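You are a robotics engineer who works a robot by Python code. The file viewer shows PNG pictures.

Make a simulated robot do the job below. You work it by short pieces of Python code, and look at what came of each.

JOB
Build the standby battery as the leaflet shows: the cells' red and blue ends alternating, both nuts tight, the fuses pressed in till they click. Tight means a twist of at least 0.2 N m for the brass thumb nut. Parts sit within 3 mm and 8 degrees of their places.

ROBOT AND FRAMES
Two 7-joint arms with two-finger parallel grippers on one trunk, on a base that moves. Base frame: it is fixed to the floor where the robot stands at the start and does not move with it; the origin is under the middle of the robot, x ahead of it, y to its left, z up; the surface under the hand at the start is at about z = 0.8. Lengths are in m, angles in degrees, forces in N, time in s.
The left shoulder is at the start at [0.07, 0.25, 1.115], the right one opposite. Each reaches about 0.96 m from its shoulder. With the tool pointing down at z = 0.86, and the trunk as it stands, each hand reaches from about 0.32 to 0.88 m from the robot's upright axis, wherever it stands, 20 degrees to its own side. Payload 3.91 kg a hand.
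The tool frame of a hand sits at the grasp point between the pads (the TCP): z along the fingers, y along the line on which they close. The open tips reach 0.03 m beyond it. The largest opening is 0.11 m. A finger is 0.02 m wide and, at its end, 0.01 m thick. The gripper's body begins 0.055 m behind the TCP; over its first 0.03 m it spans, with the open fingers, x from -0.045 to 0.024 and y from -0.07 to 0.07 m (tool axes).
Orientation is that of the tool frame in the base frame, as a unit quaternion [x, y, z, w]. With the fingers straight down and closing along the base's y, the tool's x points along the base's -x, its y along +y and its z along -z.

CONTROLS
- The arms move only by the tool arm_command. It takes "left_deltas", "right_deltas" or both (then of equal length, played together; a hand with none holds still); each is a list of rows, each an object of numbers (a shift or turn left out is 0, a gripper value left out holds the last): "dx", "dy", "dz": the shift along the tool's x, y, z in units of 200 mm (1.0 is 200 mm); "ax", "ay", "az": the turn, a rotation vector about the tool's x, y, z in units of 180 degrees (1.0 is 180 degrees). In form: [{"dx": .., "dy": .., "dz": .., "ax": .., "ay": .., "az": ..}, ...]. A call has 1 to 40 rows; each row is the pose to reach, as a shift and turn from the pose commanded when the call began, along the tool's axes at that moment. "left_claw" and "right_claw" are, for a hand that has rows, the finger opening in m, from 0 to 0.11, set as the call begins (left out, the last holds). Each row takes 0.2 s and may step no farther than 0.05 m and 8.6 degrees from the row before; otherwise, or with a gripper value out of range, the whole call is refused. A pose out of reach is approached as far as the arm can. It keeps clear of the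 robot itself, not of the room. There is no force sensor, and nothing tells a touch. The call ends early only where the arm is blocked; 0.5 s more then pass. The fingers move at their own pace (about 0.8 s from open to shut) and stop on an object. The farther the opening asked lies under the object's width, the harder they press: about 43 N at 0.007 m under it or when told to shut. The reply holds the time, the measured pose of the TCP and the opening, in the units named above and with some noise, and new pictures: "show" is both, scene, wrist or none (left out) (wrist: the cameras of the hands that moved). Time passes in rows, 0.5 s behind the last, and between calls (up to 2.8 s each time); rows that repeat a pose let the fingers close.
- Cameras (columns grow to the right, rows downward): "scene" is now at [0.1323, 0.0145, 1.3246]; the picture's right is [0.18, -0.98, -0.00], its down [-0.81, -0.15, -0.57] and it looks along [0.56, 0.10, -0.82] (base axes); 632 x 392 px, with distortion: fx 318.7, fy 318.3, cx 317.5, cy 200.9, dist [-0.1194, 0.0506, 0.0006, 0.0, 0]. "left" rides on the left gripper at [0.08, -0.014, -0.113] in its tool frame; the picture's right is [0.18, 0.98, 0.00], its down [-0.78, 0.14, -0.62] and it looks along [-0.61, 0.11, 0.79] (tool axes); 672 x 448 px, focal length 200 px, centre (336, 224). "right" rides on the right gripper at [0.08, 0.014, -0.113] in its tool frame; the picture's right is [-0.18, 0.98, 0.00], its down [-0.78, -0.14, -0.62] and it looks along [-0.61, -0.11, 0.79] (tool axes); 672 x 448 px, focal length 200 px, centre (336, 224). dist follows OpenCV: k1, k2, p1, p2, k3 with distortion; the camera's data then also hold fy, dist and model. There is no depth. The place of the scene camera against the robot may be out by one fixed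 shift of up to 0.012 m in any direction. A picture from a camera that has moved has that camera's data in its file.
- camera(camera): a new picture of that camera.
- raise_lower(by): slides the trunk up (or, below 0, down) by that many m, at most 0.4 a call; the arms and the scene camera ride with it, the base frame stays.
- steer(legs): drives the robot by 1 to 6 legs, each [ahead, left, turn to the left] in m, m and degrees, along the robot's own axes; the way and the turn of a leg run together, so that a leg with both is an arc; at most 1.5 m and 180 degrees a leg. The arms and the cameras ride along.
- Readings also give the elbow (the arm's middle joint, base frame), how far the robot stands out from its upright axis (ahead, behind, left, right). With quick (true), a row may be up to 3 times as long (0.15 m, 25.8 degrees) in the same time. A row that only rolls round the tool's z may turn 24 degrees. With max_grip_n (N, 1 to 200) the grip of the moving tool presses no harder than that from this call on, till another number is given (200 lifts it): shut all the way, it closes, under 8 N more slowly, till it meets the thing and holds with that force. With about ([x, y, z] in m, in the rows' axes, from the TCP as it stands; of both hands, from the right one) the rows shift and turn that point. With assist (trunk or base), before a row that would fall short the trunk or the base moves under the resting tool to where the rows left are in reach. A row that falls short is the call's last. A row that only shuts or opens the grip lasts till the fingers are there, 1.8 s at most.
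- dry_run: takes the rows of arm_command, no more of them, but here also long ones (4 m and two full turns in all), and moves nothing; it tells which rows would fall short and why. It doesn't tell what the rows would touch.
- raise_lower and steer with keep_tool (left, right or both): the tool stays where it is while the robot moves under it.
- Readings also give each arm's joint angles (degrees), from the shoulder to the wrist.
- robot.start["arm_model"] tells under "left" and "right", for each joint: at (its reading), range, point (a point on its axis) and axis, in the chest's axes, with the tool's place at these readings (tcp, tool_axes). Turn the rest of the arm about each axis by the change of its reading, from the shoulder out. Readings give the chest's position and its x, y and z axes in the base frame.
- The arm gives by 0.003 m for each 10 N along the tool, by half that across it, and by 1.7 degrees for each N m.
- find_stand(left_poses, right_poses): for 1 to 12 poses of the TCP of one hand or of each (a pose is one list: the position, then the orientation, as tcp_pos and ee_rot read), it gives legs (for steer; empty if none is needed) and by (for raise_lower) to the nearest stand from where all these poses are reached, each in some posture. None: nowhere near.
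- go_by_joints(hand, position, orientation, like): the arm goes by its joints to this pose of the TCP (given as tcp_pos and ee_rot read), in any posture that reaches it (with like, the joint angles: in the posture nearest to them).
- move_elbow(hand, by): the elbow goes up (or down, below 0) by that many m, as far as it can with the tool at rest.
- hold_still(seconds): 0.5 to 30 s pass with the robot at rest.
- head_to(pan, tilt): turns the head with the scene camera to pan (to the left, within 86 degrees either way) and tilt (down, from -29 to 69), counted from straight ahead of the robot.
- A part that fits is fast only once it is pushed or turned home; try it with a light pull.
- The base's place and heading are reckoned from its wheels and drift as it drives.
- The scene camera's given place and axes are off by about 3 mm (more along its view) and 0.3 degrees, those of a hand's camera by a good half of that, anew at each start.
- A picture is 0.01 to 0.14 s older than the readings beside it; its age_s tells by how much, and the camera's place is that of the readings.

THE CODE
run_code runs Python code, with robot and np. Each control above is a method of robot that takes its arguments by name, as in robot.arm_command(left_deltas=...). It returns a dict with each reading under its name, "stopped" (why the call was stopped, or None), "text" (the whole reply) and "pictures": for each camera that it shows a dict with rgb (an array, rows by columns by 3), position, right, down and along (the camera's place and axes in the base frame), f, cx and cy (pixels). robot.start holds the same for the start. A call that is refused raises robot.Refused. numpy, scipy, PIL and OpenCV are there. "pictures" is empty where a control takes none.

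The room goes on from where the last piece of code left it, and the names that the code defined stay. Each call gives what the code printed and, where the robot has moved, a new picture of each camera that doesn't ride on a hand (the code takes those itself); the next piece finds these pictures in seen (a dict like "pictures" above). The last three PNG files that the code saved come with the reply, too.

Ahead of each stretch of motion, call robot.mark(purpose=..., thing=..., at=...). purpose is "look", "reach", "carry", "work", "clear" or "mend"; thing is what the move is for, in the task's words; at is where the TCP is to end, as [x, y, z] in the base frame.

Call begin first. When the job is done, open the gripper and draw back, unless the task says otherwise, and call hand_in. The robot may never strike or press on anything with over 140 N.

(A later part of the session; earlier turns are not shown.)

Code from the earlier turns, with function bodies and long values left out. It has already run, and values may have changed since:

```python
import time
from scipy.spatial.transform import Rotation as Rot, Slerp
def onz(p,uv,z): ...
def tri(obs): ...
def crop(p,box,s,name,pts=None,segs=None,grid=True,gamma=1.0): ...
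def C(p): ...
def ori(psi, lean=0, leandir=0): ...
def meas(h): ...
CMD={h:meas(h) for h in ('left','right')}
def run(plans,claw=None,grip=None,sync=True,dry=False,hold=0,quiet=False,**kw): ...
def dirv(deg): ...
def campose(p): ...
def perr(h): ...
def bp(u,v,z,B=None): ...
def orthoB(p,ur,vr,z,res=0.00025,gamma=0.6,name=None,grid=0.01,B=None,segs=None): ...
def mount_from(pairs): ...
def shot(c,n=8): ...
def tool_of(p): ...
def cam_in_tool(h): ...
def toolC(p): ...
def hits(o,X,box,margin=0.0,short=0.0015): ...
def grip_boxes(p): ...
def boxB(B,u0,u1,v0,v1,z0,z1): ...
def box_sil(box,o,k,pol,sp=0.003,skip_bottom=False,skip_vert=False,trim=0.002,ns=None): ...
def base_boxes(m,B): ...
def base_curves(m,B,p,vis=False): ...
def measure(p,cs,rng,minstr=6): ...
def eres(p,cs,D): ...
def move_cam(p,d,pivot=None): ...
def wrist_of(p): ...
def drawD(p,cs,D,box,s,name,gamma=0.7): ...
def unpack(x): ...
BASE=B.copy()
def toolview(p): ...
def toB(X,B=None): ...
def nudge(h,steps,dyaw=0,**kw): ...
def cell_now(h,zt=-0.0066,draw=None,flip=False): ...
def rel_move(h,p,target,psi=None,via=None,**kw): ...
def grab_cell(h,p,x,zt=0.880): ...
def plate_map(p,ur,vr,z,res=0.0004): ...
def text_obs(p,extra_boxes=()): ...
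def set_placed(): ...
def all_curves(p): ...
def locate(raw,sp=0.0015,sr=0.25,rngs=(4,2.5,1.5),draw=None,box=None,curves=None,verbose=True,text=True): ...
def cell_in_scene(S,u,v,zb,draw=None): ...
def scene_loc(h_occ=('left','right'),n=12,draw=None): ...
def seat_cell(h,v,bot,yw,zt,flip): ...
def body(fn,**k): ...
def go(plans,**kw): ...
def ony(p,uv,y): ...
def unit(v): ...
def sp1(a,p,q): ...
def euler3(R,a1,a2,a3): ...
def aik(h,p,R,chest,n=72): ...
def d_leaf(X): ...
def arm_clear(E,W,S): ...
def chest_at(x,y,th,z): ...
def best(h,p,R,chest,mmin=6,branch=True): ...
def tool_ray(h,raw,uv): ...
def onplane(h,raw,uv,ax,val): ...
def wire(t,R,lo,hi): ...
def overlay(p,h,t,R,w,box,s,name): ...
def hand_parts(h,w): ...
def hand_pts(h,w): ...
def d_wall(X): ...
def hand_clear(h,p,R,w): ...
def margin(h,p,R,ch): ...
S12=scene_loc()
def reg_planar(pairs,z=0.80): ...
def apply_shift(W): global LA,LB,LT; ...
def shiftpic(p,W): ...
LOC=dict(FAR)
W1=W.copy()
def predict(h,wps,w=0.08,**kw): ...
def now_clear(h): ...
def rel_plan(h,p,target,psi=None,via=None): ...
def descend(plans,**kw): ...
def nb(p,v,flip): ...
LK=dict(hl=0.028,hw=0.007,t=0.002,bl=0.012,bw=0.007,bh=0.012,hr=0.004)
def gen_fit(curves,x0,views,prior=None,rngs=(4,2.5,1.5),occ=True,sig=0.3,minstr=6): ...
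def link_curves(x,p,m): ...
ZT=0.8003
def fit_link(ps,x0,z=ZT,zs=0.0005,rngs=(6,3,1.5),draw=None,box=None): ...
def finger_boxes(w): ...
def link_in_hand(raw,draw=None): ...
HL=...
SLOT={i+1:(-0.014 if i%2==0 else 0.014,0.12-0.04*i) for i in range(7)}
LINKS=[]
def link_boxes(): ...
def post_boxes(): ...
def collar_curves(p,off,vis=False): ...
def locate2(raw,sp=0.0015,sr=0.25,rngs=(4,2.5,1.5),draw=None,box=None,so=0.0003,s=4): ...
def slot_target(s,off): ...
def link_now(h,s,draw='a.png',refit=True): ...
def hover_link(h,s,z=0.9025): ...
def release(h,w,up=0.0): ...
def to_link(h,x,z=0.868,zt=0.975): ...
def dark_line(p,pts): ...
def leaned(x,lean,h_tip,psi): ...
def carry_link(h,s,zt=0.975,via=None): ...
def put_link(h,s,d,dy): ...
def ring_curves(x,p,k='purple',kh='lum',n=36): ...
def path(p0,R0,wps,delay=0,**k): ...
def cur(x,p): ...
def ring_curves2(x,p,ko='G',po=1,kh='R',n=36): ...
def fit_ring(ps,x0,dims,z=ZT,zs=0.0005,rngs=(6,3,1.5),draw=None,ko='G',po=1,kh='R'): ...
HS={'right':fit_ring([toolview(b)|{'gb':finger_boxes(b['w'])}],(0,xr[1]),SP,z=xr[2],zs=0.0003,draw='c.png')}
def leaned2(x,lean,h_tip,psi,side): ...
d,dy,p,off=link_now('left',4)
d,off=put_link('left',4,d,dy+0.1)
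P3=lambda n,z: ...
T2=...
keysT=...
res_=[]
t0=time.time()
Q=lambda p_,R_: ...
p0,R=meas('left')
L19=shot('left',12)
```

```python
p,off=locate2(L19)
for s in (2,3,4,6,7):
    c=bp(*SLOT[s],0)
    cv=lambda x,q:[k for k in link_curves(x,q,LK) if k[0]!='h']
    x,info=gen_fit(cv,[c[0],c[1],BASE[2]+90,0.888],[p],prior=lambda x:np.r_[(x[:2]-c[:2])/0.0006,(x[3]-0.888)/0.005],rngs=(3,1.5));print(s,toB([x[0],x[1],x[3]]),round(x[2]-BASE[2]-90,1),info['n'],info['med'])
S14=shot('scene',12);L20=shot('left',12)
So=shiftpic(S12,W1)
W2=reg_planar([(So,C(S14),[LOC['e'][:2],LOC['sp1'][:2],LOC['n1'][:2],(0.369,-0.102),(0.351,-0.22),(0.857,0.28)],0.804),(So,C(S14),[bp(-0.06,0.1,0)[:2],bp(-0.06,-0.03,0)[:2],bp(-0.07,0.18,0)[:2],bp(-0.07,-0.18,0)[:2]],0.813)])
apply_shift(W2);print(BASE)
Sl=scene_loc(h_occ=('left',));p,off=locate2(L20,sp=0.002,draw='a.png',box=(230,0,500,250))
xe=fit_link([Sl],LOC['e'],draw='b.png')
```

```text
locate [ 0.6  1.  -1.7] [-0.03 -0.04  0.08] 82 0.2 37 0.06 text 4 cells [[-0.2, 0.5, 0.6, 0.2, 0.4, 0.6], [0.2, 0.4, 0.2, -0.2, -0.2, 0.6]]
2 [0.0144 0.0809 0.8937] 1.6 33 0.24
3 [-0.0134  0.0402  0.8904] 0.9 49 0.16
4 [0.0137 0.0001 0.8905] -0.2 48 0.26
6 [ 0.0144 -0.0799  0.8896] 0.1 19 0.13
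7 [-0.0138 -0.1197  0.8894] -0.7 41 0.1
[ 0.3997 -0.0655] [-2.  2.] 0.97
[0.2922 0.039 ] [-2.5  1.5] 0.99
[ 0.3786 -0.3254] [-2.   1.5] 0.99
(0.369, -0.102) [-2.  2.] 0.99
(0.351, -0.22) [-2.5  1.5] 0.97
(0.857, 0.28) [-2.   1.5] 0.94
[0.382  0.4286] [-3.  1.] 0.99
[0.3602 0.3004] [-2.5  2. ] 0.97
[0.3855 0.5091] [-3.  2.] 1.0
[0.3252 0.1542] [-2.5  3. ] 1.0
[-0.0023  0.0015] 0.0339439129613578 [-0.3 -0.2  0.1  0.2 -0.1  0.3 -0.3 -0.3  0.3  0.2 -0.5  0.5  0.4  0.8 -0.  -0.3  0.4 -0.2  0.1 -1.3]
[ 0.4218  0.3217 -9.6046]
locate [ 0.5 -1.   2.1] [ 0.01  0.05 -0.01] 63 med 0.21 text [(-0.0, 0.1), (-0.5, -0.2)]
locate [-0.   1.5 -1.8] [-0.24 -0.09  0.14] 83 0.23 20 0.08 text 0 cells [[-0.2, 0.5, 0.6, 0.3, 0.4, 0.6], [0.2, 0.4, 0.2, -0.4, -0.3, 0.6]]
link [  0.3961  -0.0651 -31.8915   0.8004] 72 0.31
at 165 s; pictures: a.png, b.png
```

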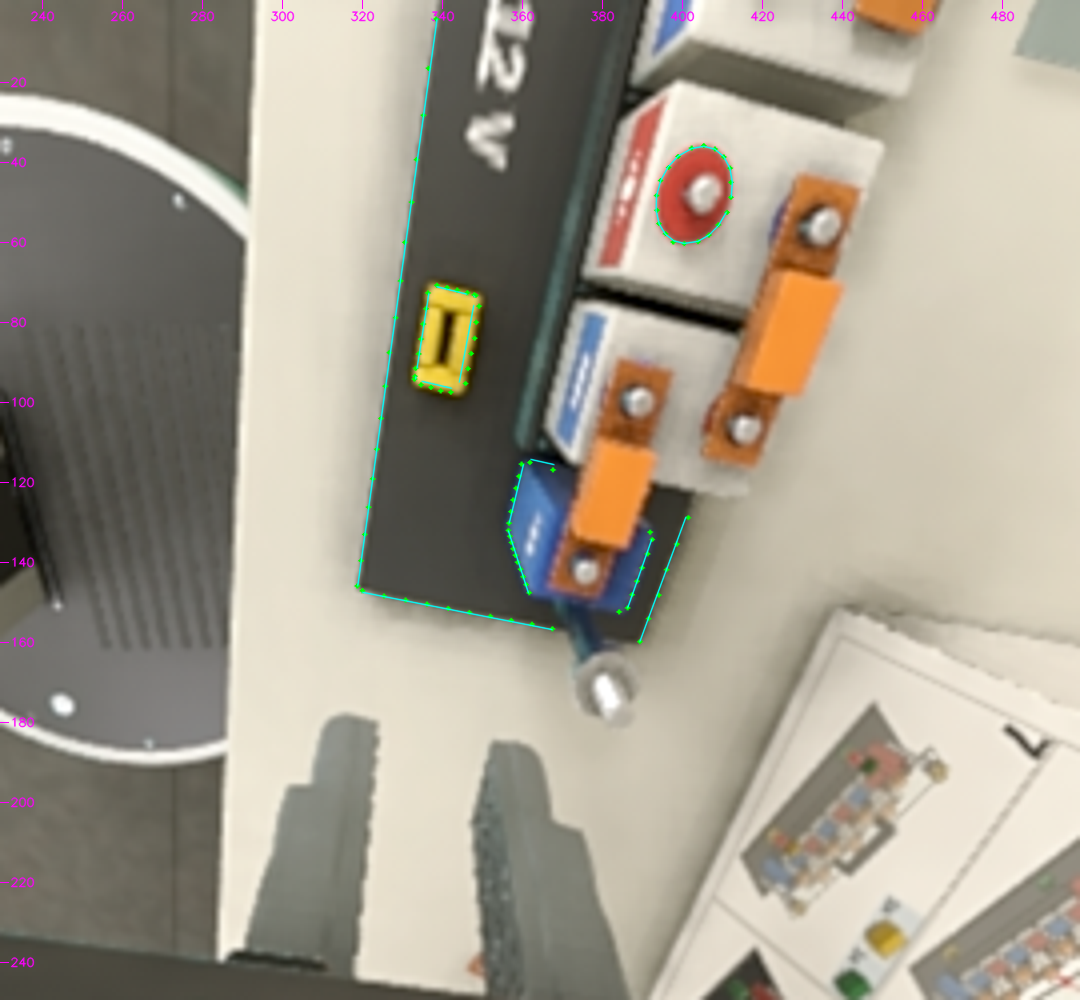

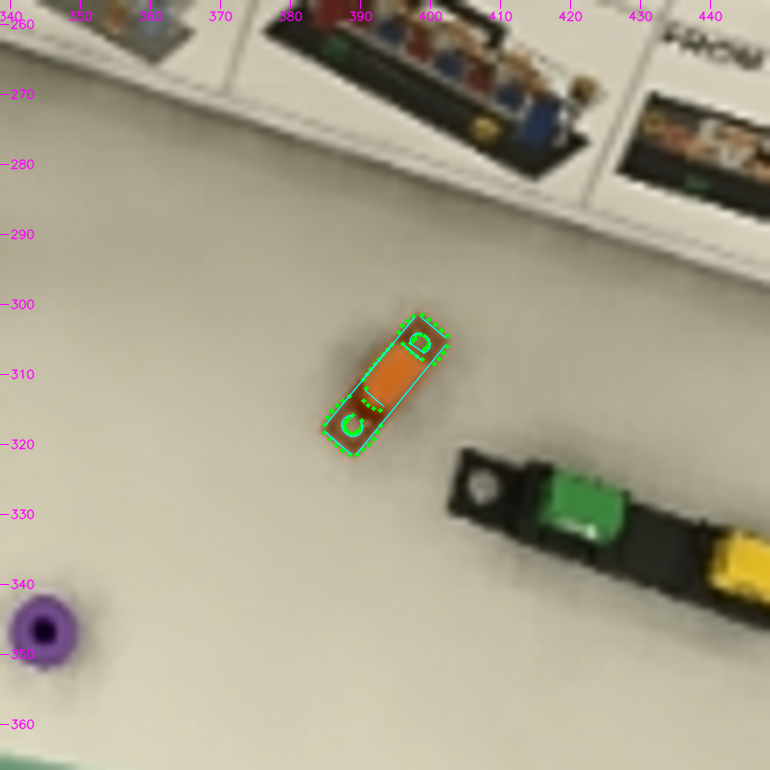

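```python
planL=[((0.37,0.06,0.975),None),((xe[0],xe[1]+0.01,0.93),ori(xe[2])),((xe[0],xe[1],0.868),None)]
r=go({'left':planL},claw={'left':0.028},blend=0.04);now_clear('left')
L21=shot('left');xe=fit_link([C(L21)],xe,zs=0.001);crop(L21,(230,100,450,260),5,'c.png')
assert abs(xe[0]-0.396)<0.006 and abs(xe[1]+0.065)<0.006
descend({'left':rel_plan('left',C(L21),(xe[0],xe[1],xe[3]+0.0328),xe[2],0.5)},step=0.014)
a=shot('left');xt=fit_link([toolview(a)|{'gb':finger_boxes(a['w'])}],(0,0,90),z=-0.0325,zs=0.002)
assert np.abs(xt[:2]).max()<0.004
r=run({'left':[]},claw={'left':0.008},sync=False,quiet=True);print(r['left_width'])
a=shot('left',12);HL['left']=fit_link([toolview(a)|{'gb':finger_boxes(0.013)}],xt,z=xt[3],zs=0.0003)
robot.mark(purpose='carry',thing='seventh link',at=list(hover_link('left',5,0.888)))
r=go({'left':carry_link('left',5,zt=0.985,via=(0.39,0.06,0.985))},blend=0.04)
d,dy,p,off=link_now('left',5)
```

```text
left [0.3972, -0.065, 0.8699] yaw -31.69 z [ 0.  0. -1.] w 0.0279 q [48.0, 0.3, -95.1, 87.2, 47.9, -83.9, 57.8] elb [0.3776, 0.3032, 1.1141]
t 167.9 base [0.0179, 0.059, 1.6] chest [0.0221, 0.0576, 1.3823]
  err mm [1.1 0.1 1.9] deg [0.   0.   0.21] 12 rows
["left joints allow a turn about the tool's z of: [240.0, -140.0]"]
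left arm 149 hand (71, 412)
link [  0.398   -0.0625 -31.9431   0.8005] 68 0.11
left [0.3964, -0.0622, 0.8327] yaw -31.69 z [ 0.  0. -1.] w 0.0279 q [45.5, 0.1, -96.5, 82.9, 45.8, -80.1, 56.0] elb [0.3667, 0.2988, 1.1003]
t 169.0 base [0.0179, 0.059, 1.6] chest [0.0221, 0.0575, 1.3823]
  err mm [1.81 0.31 0.92] deg [0.   0.   0.42] 4 rows
["left joints allow a turn about the tool's z of: [240.0, -150.0]"]
link [-0.0002 -0.0001 89.7632 -0.0318] 60 0.14
["left joints allow a turn about the tool's z of: [240.0, -150.0]"]
0.0139
link [ 0.     -0.0003 90.4807 -0.0318] 45 0.17
left [0.4024, 0.2875, 0.9329] yaw -99.98 z [ 0.0041 -0.0018 -1.    ] w 0.0131 q [63.6, 51.5, -105.3, 121.8, 54.8, -69.9, -22.5] elb [0.3046, 0.6187, 1.2632]
t 173.4 base [0.0179, 0.059, 1.7] chest [0.0205, 0.0601, 1.3825]
  err mm [ 1.01  2.54 -1.35] deg [-0.1  -0.24 -0.37] 14 rows
["left joints allow a turn about the tool's z of: [170.0, -280.0]"]
locate [ 0.1 -0.8  0.5] [-0.05  0.02  0.18] 38 0.16 4 0.2 text 4 cells [[-0.2, 0.5, 0.6, 0.3, 0.3, 0.6], [0.2, 0.4, 0.2, -0.2, -0.2, 0.6]]
block edge in hand, shift mm 1.12 2
link at [-0.0135 -0.0374  0.9019] to go mm [ -0.15  -2.77 -14.22] yaw -0.14 tool z [ 0.0047 -0.0023 -1.    ]
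at 173 s; pictures: scene, c.png, a.png
```

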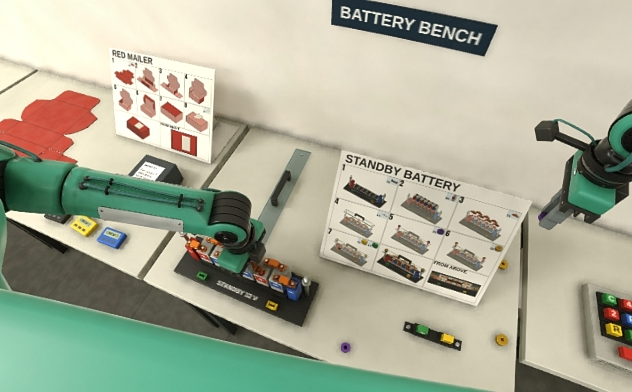

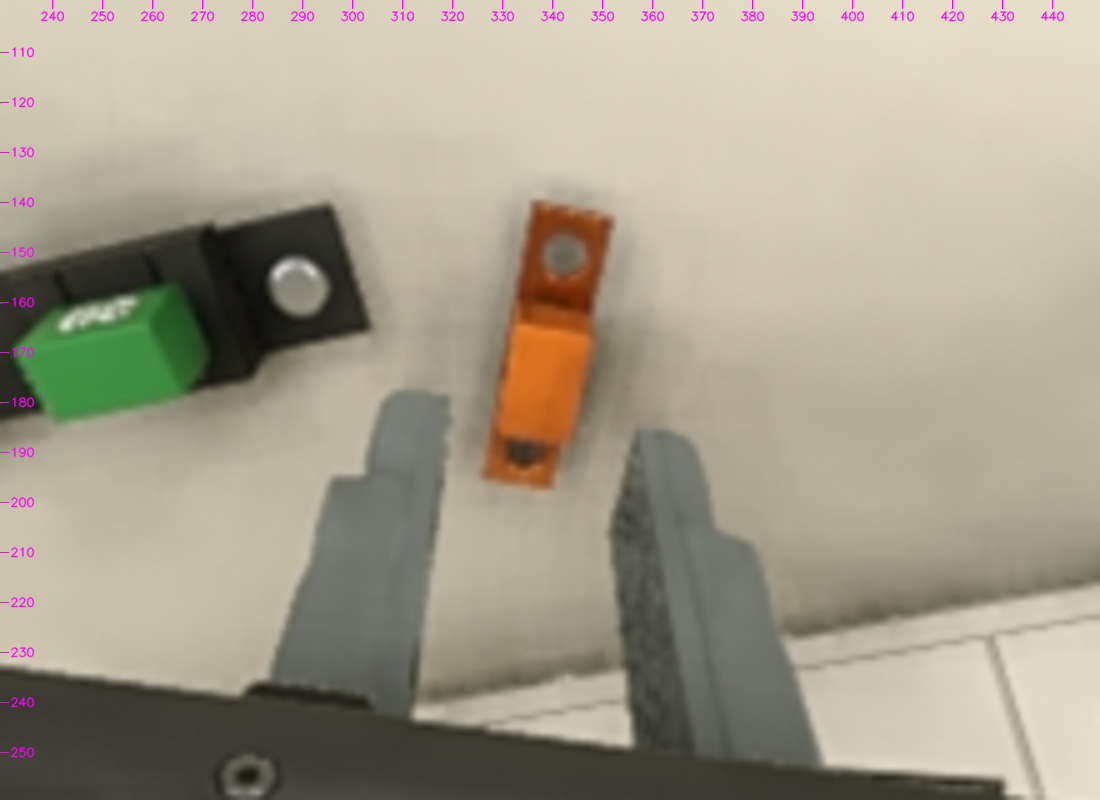

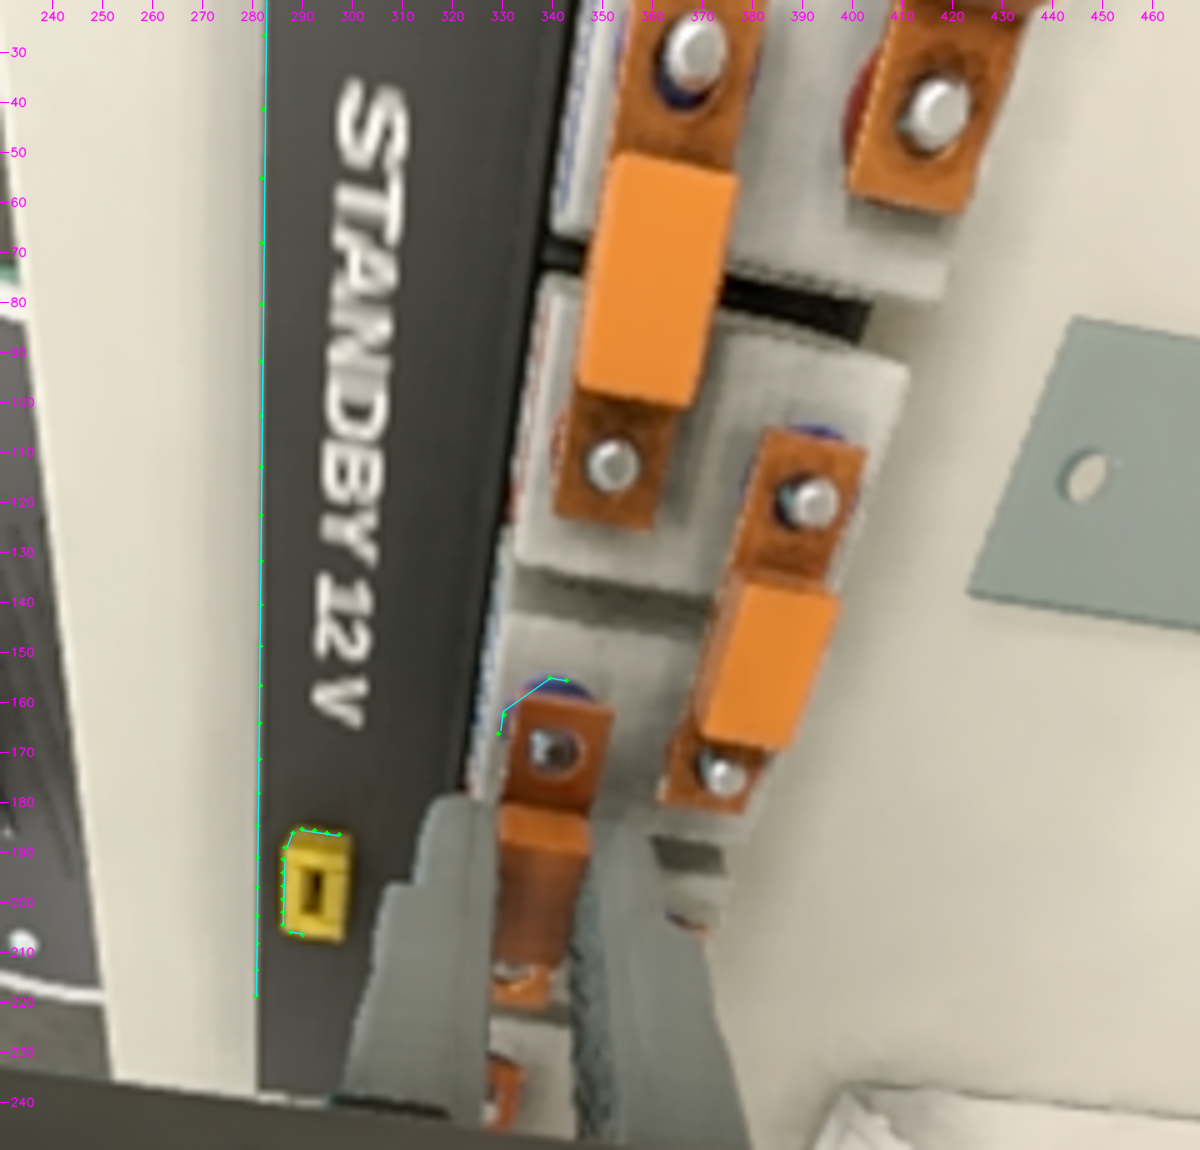

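```python
import inspect
print(d,dy,HL,HS,LINKS)
print(meas('left'),meas('right'))
```

```text
[-0.0002 -0.0028 -0.0142] -0.14153558061493599 {'left': array([ 0.    , -0.0003, 90.4807, -0.0318]), 'right': array([-0.0002, -0.0001, 89.5909, -0.0326])} {'right': array([-0.0001,  0.0015, -0.0305])} [1, 7, 2, 6, 3, 4]
(array([0.4024, 0.2875, 0.9329]), Rotation.from_matrix(array([[ 0.1733,  0.9849,  0.0041],
                            [ 0.9849, -0.1733, -0.0018],
                            [-0.001 ,  0.0043, -1.    ]]))) (array([ 0.5043, -0.2576,  1.1624]), Rotation.from_matrix(array([[ 0.325 ,  0.9457,  0.0005],
                            [ 0.9457, -0.325 ,  0.0028],
                            [ 0.0028, -0.0005, -1.    ]])))
at 173 s; pictures: none, as the robot has not moved
```

```python
HL['left'][2]=90.0
d,dy,p,off=link_now('left',5,draw='a.png')
robot.mark(purpose='carry',thing='link',at=[float(x) for x in hover_link('left',5,0.890)])
d,off=put_link('left',5,d,dy)
```

```text
locate [ 0.1 -0.8  0.5] [-0.04  0.02  0.18] 38 0.16 4 0.2 text 4 cells [[-0.2, 0.5, 0.6, 0.3, 0.3, 0.6], [0.2, 0.4, 0.2, -0.2, -0.2, 0.6]]
block edge in hand, shift mm 1.15 2
link at [-0.0135 -0.0374  0.9019] to go mm [ -0.16  -2.77 -14.23] yaw 0.34 tool z [ 0.0047 -0.0023 -1.    ]
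["left joints allow a turn about the tool's z of: [170.0, -270.0]"]
locate [-0.3  0.7  0.9] [ 0.03 -0.05  0.2 ] 39 0.19 6 0.03 text 4 cells [[-0.2, 0.5, 0.6, 0.5, 0.3, 0.6], [0.2, 0.4, 0.2, -0.3, -0.2, 0.6]]
block edge in hand, shift mm -1.33 2
link at [-0.0136 -0.0408  0.8981] to go mm [  0.01   0.57 -10.38] yaw -0.46 tool z [ 0.006   0.0002 -1.    ]
["left joints allow a turn about the tool's z of: [170.0, -280.0]"]
blocked mm [ 0.9 -2.1  1.5]
locate [-0.2  0.5  0.5] [-0.01  0.03  0.29] 36 0.18 0  text 4 cells [[-0.2, 0.5, 0.6, 0.3, 0.3, 0.6], [0.2, 0.4, 0.2, -0.4, -0.2, 0.6]]
block edge in hand, shift mm 0.51 5
link at [-0.014  -0.0402  0.8903] to go mm [ 0.34 -0.08 -2.56] yaw 0.26 tool z [ 0.0027 -0.0002 -1.    ]
at 176 s; pictures: scene, a.png, b.png
```

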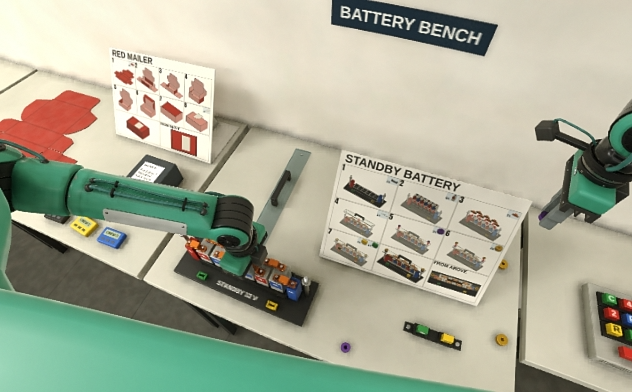

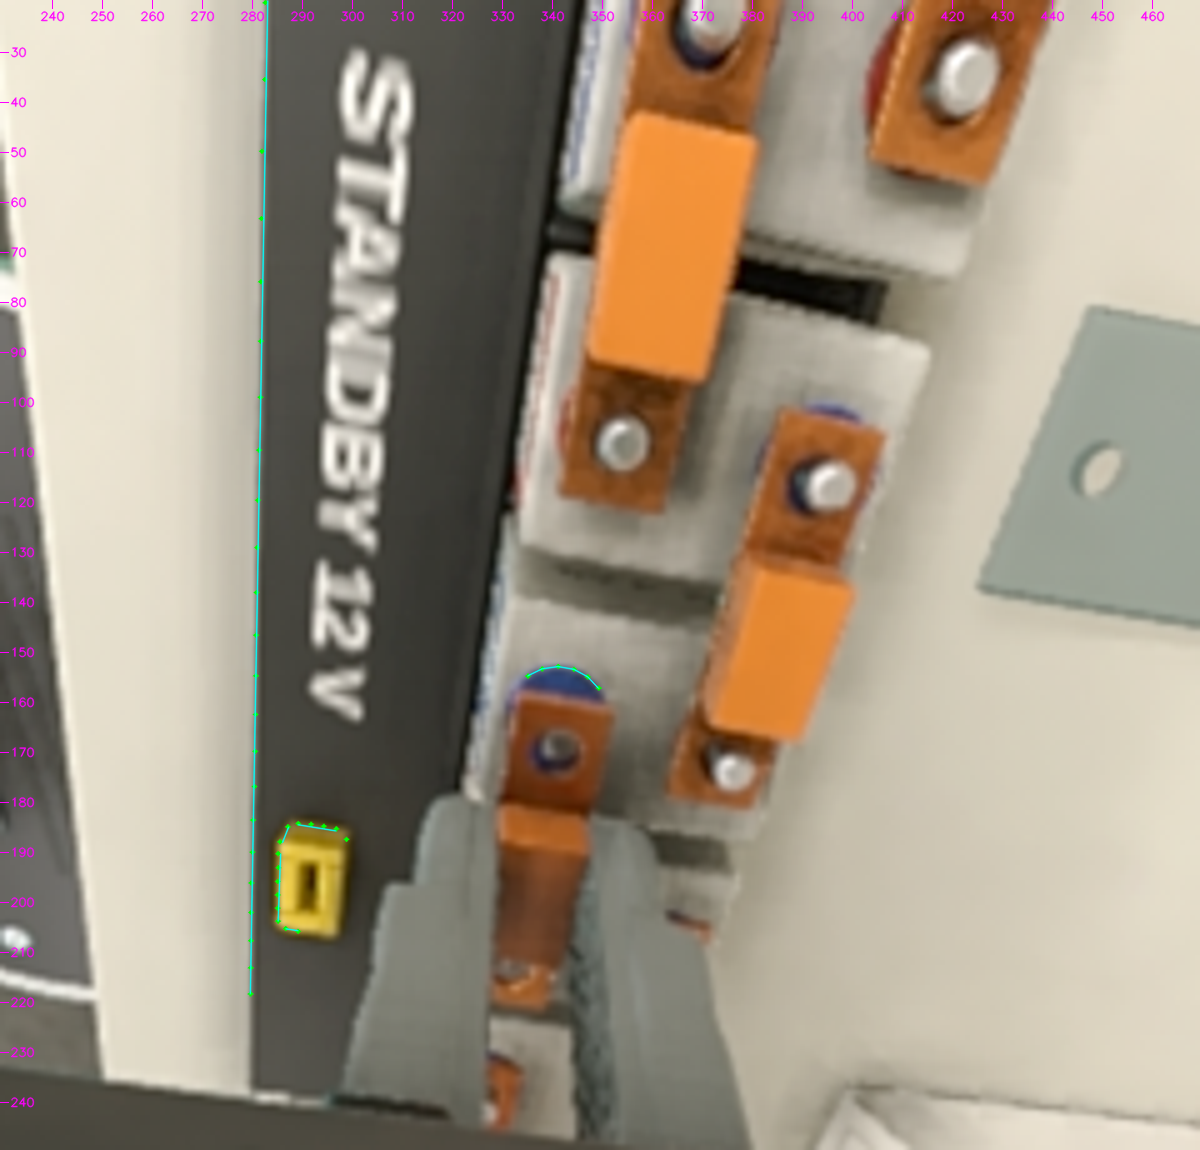

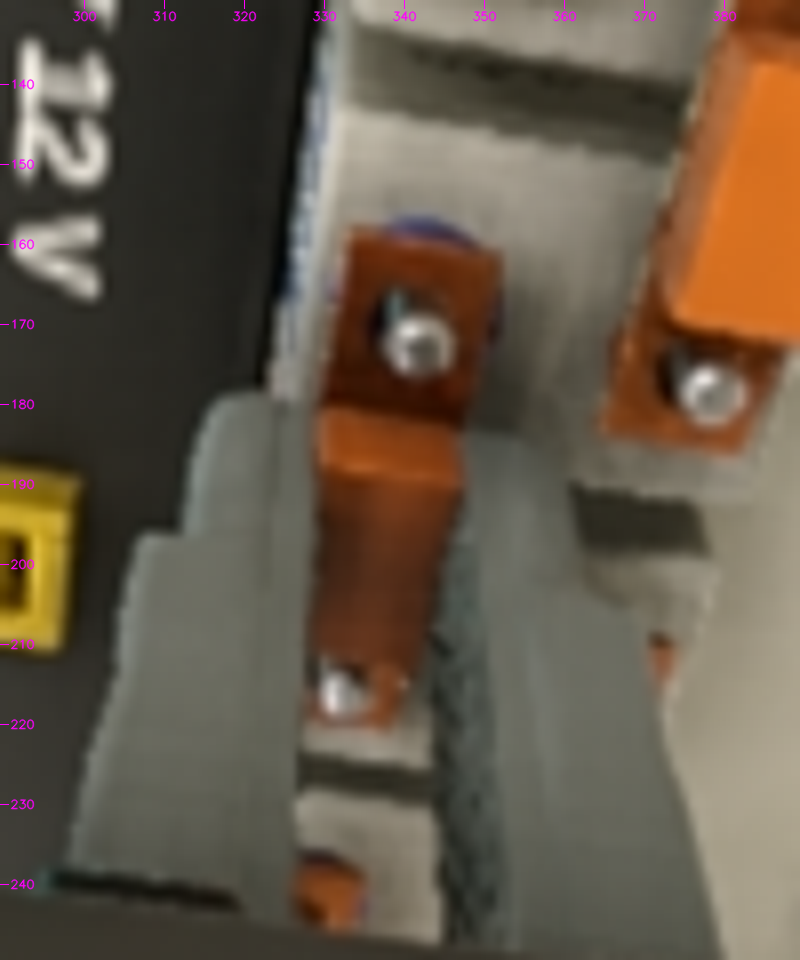

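```python
robot.mark(purpose='clear',thing='link',at=[float(x) for x in CMD['left'][0]])
r=release('left',0.021);LINKS.append(5)
raw=shot('left',12);p,off=locate2(raw,draw=None)
Lraw=raw;Lp=p
crop(p,(250,0,672,300),3,'a.png')
S=C(shot('scene',12))
crop(S,(150,130,350,330),5,'b.png')
print(LOC)
```

```text
["left joints allow a turn about the tool's z of: [170.0, -280.0]"]
locate [-0.6  1.2  0.7] [0.08 0.08 0.19] 27 0.16 0  text 4 cells [[-0.2, 0.5, 0.6, 0.3, 0.3, 0.6], [0.2, 0.4, 0.2, -0.4, -0.2, 0.6]]
{'E': array([ 0.806 ,  0.0568, 38.7585]), 'F': array([ 0.7359, -0.1829, 59.2984]), 'B': array([   0.8349,    0.3785, -160.5016]), 'a': array([0.5512, 0.205 , 9.4141]), 'b': array([  0.6509,   0.2275, -60.1287]), 'c': array([0.7151, 0.3951, 3.131 ]), 'd': array([  0.6864,   0.4662, -30.2189]), 'e': array([  0.3974,  -0.0637, -32.2189]), 'f': array([ 0.8453,  0.1402, 76.1964]), 'g': array([ 0.7928, -0.0315,  0.9563]), 'sp1': array([ 0.2898,  0.0407, -0.2189]), 'sp2': array([ 0.7173, -0.089 , -0.2189]), 'n1': array([ 0.3764, -0.3236, -0.2189]), 'n2': array([ 0.5763, -0.3434, -0.2189]), 'fg': array([ 0.3631, -0.1296, -9.2189]), 'fy': array([ 0.3529, -0.1885, -9.2189]), 'cov': array([ 0.6904,  0.3038, -7.7189])}
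at 176 s; pictures: scene, a.png, b.png
```

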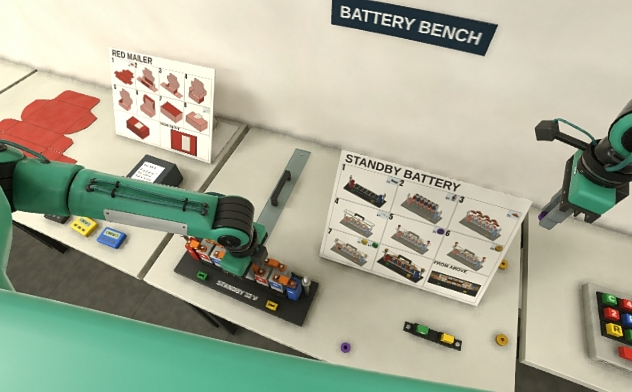

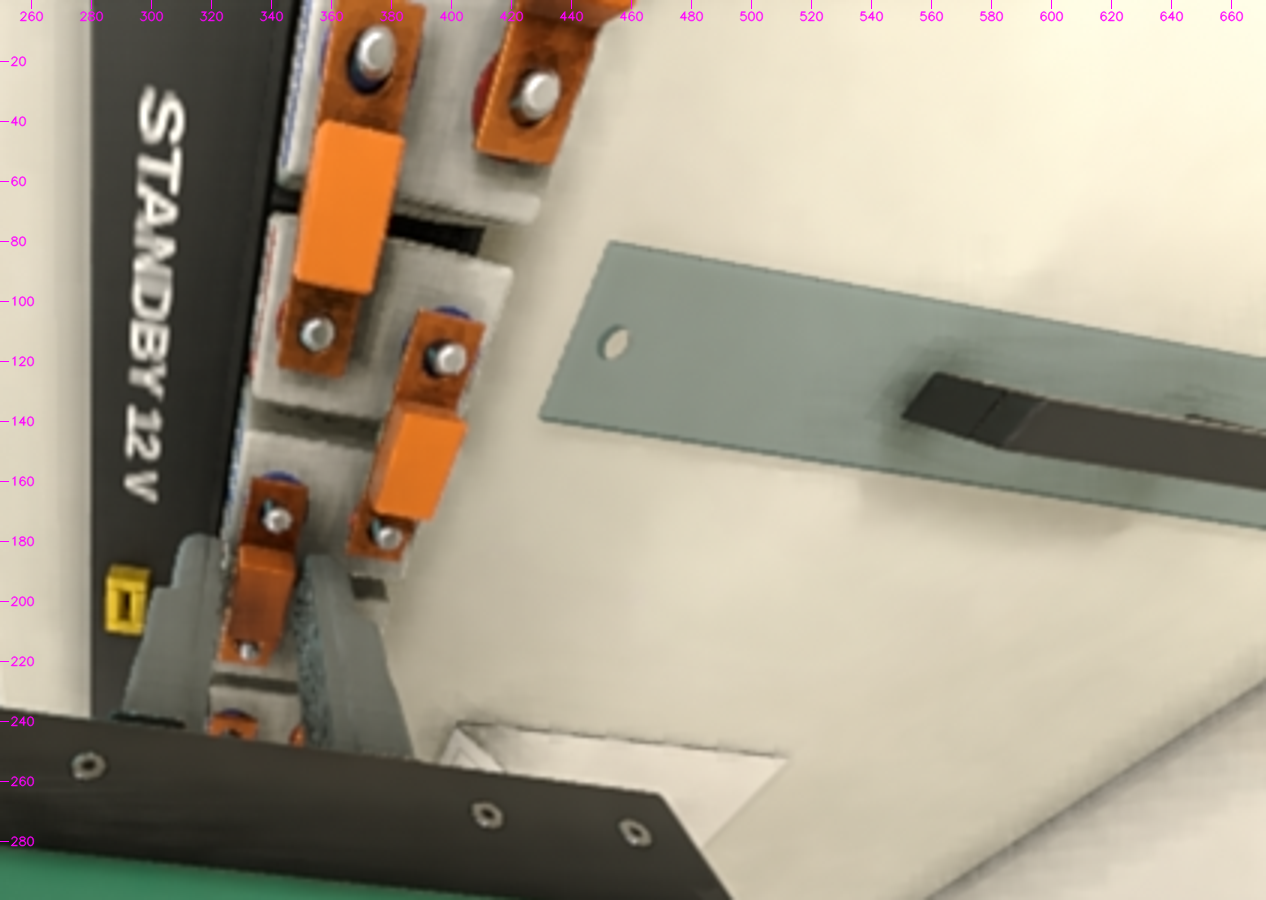

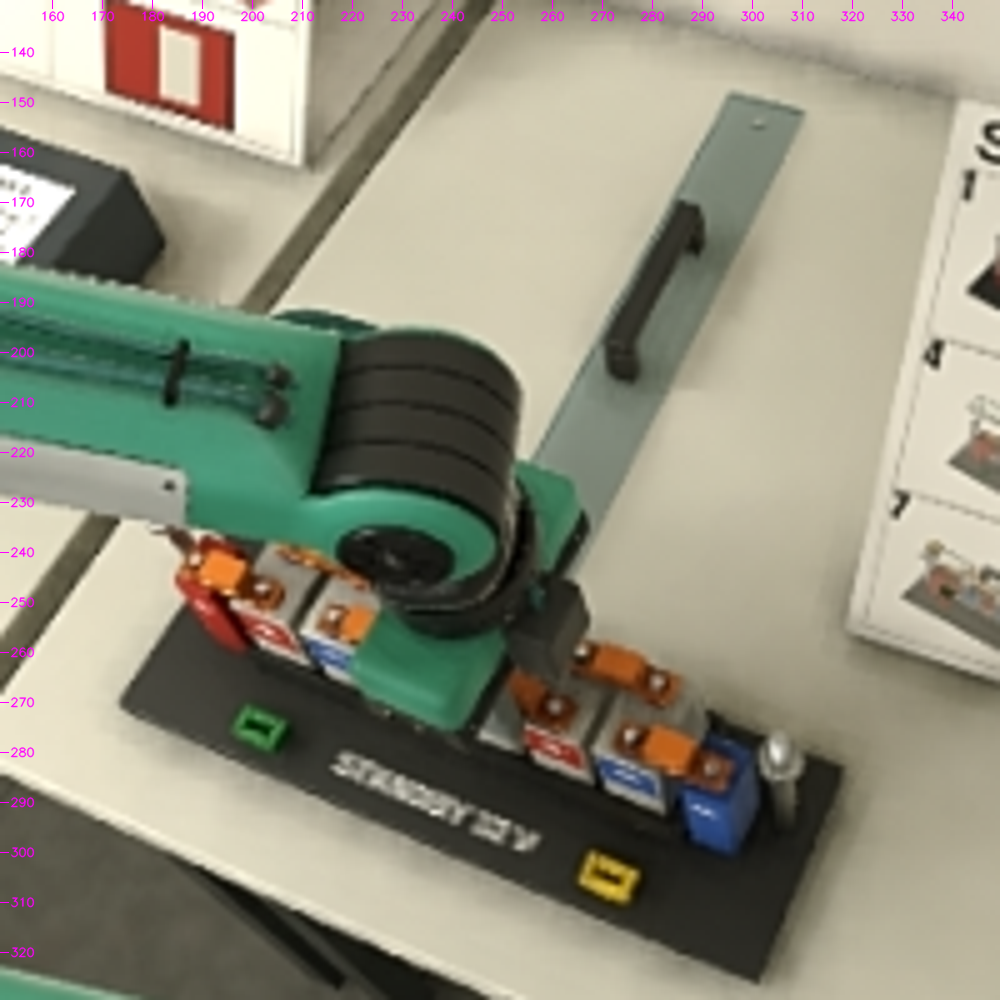

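```python
Sl=scene_loc()
print('near corners',onz(Lp,np.array([453,80.]),ZT+0.002),onz(Lp,np.array([429.5,138.5]),ZT+0.002),'hole',onz(Lp,np.array([454.3,113.7]),ZT+0.002))
print('far corners',onz(Sl,np.array([295.3,148.2]),ZT+0.002),onz(Sl,np.array([310.2,151.7]),ZT+0.002),'hole',onz(Sl,np.array([301.2,154.2]),ZT+0.002))
print('handle near top right',tri([(Lp,np.array([584.5,149.3])),(Sl,np.array([276.2,199.5]))]))
crop(Lp,(530,100,672,190),9,'a.png',gamma=0.6);crop(Sl,(255,140,320,215),14,'b.png',gamma=0.6)
```

```text
locate [-1.1 -1.3 -1.9] [ 0.1  -0.05  0.02] 117 med 0.22 text []
near corners [0.5107 0.356  0.8023] [0.5042 0.3036 0.8023] hole [0.5224 0.328  0.8023]
far corners [0.8755 0.3085 0.8023] [0.87   0.2554 0.8023] hole [0.8527 0.2823 0.8023]
handle near top right (array([0.6376, 0.3031, 0.8378]), [array([-3.8,  1. ]), array([-0.4, -0.7])])
at 176 s; pictures: a.png, b.png
```

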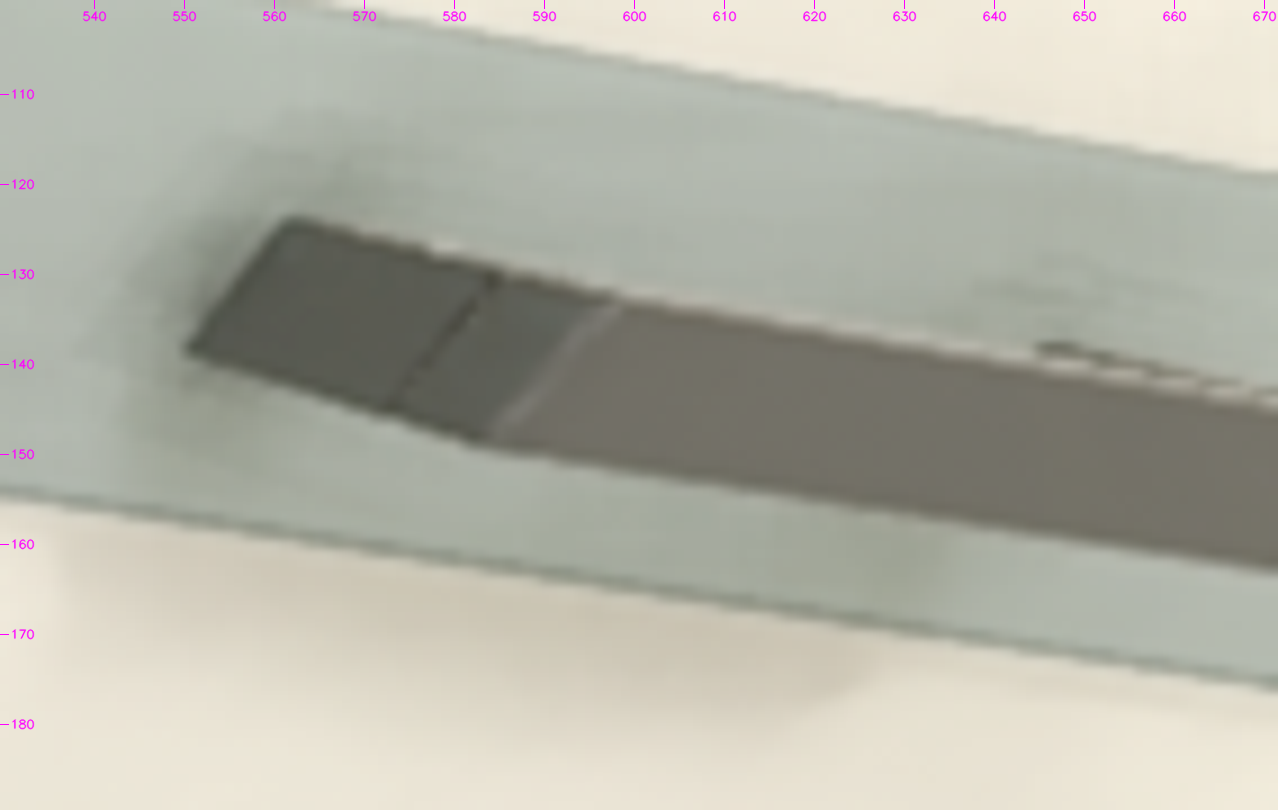

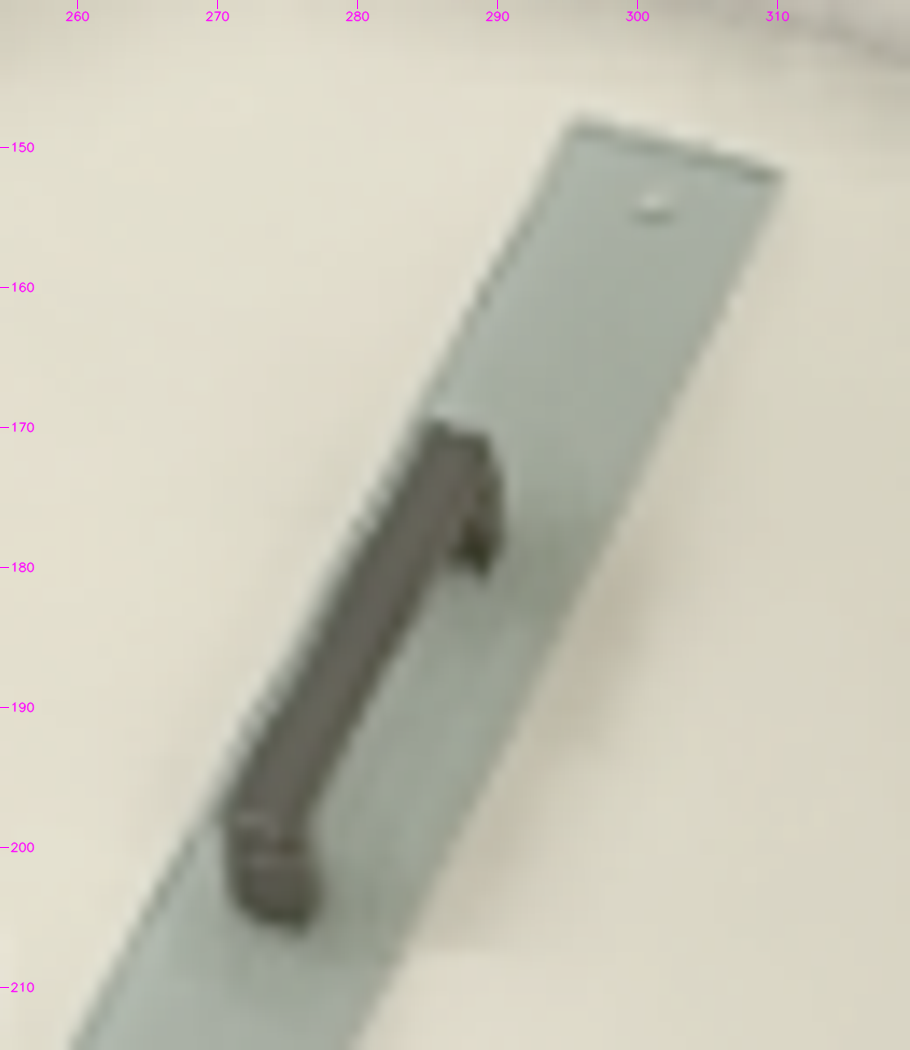

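```python
def cov_pose(x): return np.array(x[:3]),Rot.from_euler('ZYX',x[3:6],degrees=True).as_matrix()
def cov_boxes(x,m):
    c,R=cov_pose(x)
    pl=(c+R@[0,0,m['t']/2],R,[m['L'],m['W'],m['t']/2])
    bar=(c+R@[0,0,m['h']-m['bt']/2],R,[m['bl'],m['bw'],m['bt']/2])
    legs=[(c+R@[s*(m['bl']-0.006),0,(m['t']+m['h']-m['bt'])/2],R,[0.006,m['bw'],(m['h']-m['bt']-m['t'])/2]) for s in (-1,1)]
    return pl,bar,legs
def hole_curve(c,R,r,t,o,k,pol,n=16):
    a=np.arange(n)*2*np.pi/n;d=np.c_[np.cos(a),np.sin(a),0*a];tg=np.c_[-np.sin(a),np.cos(a),0*a]
    X=d*r;X[:,2]=t*0.5;X=c+X@R.T
    return X,X+d@R.T*1e-3,X+tg@R.T*1e-3,k,pol
def cov_curves(x,p,m,plate=True,holes=True):
    c,R=cov_pose(x);o=p['position'];pl,bar,legs=cov_boxes(x,m);cs=[]
    occ=lambda X,bs:~np.any([hits(o,X,b,margin=0.0015,short=0.003) for b in bs],0)
    if plate:
        for k in box_sil(pl,o,'R',1,ns=(40,8,1),skip_vert=True,trim=0.003):
            cs.append(('pl',)+k[:5]+(k[5]&occ(k[0],[bar]+legs),))
    for k in box_sil(bar,o,'G',1,ns=(16,3,2),trim=0.002):
        cs.append(('bar',)+k[:5]+(k[5]&~np.any([hits(o,k[0]+(k[0]-o)/np.linalg.norm(k[0]-o,axis=1)[:,None]*0.2,b,margin=0.0008) for b in legs],0),))
    for lg in legs:
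        for k in box_sil(lg,o,'G',1,ns=(3,3,4),trim=0.003):
            cs.append(('leg',)+k[:5]+(k[5]&~hits(o,k[0]+(k[0]-o)/np.linalg.norm(k[0]-o,axis=1)[:,None]*0.2,bar,margin=0.0008),))
    if holes:
        for s in (-1,1):
            k=hole_curve(c+R@[s*m['hv'],0,0],R,m['hr'],m['t'],o,'R',-1);cs.append(('h',)+k+(occ(k[0],[bar]+legs),))
    return cs
CK=['L','W','h','bl','bw','hr','t','hv'];m0=dict(L=0.184,W=0.026,t=0.002,h=0.036,bt=0.01,bl=0.06,bw=0.007,hv=0.168,hr=0.005)
Sl['occ']=Sl['occ']+[boxB(BASE,-0.06,0.05,-0.05,0.1,0.9,1.15)]
Lp['occ']=[]
mk=lambda y:m0|dict(zip(CK,y[4:]))
y0=np.r_[0.689,0.3055,ZT,-7.7,[m0[k] for k in CK]]
y,info=gen_fit(lambda y,p:cov_curves(np.r_[y[:4],0,0],p,mk(y)),y0,[Lp,Sl],prior=lambda y:np.r_[(y[2]-ZT)/0.0007,(y[4:]-y0[4:])/[.005,.003,.005,.005,.002,.001,.001,.0005]],rngs=(6,4,2.5,1.5))
print(y,info['n'],info['med']);CV=mk(y);print(CV)
drawD(Lp,cov_curves(np.r_[y[:4],0,0],Lp,CV),info['Ds'][0],(410,60,672,200),5,'a.png')
drawD(Sl,cov_curves(np.r_[y[:4],0,0],Sl,CV),info['Ds'][1],(240,140,320,240),10,'b.png')
```

```text
[ 0.6911  0.3051  0.7972 -7.4872  0.1839  0.0272  0.0451  0.0548  0.0074  0.0038  0.0054  0.1679] 239 0.14
{'L': 0.18386954092740948, 'W': 0.02719099611910063, 't': 0.0054342449050982415, 'h': 0.04513758907293433, 'bt': 0.01, 'bl': 0.05477185894355076, 'bw': 0.0074071672330078605, 'hv': 0.16794066174550923, 'hr': 0.0037795711320360516}
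at 176 s; pictures: a.png, b.png
```

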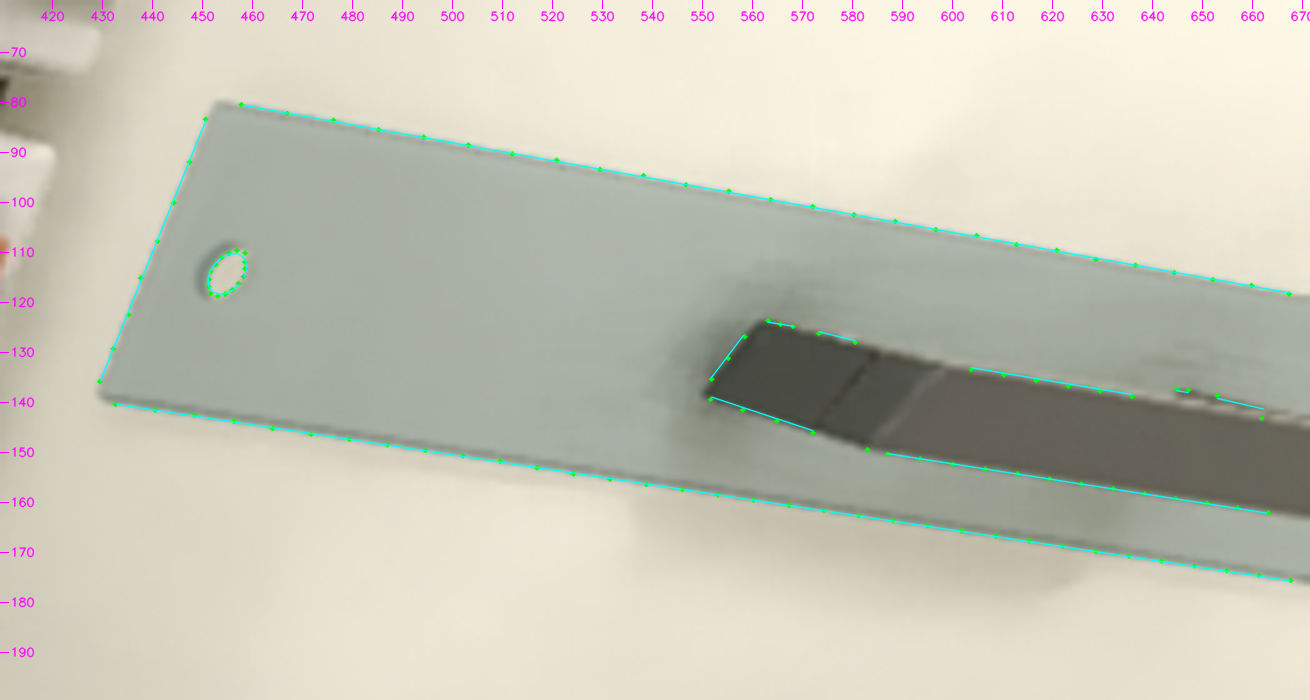

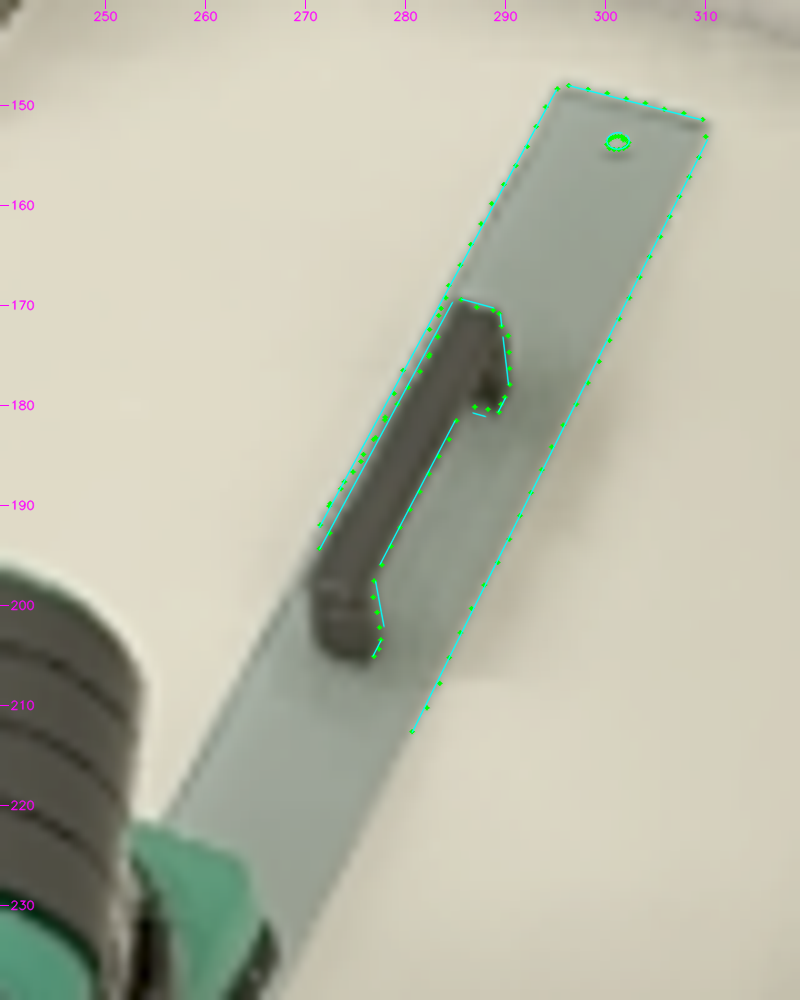

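```python
COV=np.r_[y[:2],ZT,y[3],0,0]
CV.update(t=0.003,h=0.0415,W=0.0272,hr=0.0048,bw=0.007,bl=0.055,hv=0.168,L=0.184)
p0,R0=meas('left')
wp=[(p0+[0,0,0.06],ori(-99)),(np.array([0.60,0.305,0.985]),None),(np.r_[COV[:2],0.95],ori(COV[3])),(np.r_[COV[:2],0.888],ori(COV[3]))]
predict('left',wp,0.045,step=0.045)
run({'left':wp},dry=True,step=0.045);
```

```text
[0.4   0.285 0.945] [  65.   51. -106.  123.   56.  -71.  -22.] 0 [0.31 0.62 1.27] arm 249 hand (175, 461)
[0.411 0.286 0.977] [  68.   52. -104.  125.   61.  -73.  -21.] 0 [0.31 0.62 1.28] arm 256 hand (182, 450)
[0.429 0.288 0.982] [  69.   52. -102.  122.   63.  -74.  -16.] 0 [0.32 0.62 1.28] arm 246 hand (177, 430)
[0.452 0.29  0.982] [  69.   51. -100.  119.   65.  -74.  -12.] 0 [0.32 0.62 1.28] arm 231 hand (171, 407)
[0.475 0.292 0.983] [ 69.  50. -99. 115.  66. -74.  -8.] 0 [0.33 0.61 1.28] arm 217 hand (168, 384)
[0.497 0.295 0.983] [ 69.  49. -97. 112.  68. -74.  -4.] 0 [0.33 0.61 1.28] arm 204 hand (160, 363)
[0.52  0.297 0.984] [ 69.  48. -96. 108.  69. -74.   0.] 0 [0.34 0.6  1.28] arm 193 hand (153, 342)
[0.543 0.299 0.984] [ 69.  46. -95. 104.  71. -75.   4.] 0 [0.35 0.6  1.28] arm 183 hand (143, 322)
[0.566 0.302 0.984] [ 69.  45. -94. 100.  72. -75.   8.] 0 [0.35 0.59 1.28] arm 174 hand (136, 304)
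[0.588 0.303 0.983] [ 69.  43. -93.  95.  73. -75.  13.] 0 [0.36 0.58 1.27] arm 167 hand (129, 286)
[0.61  0.305 0.979] [ 69.  41. -92.  91.  74. -75.  17.] 0 [0.37 0.57 1.27] arm 160 hand (118, 264)
[0.632 0.305 0.973] [ 69.  39. -91.  86.  74. -75.  21.] 0 [0.38 0.55 1.26] arm 154 hand (114, 243)
[0.653 0.305 0.964] [ 68.  36. -90.  80.  75. -74.  25.] 0 [0.39 0.54 1.26] arm 149 hand (116, 221)
[0.673 0.305 0.955] [ 68.  33. -89.  75.  75. -74.  29.] 0 [0.4  0.53 1.25] arm 146 hand (122, 202)
[0.688 0.305 0.936] [ 67.  31. -89.  69.  75. -73.  31.] 0 [0.4  0.51 1.24] arm 141 hand (125, 187)
[0.691 0.305 0.903] [ 64.  29. -90.  64.  74. -70.  29.] 0 [0.4  0.5  1.23] arm 134 hand (127, 184)
[0.691 0.305 0.888] [ 63.  28. -90.  62.  74. -68.  28.] 0 [0.4  0.49 1.22] arm 132 hand (128, 184)
17 rows: every row is in reach
at 176 s; pictures: scene
```

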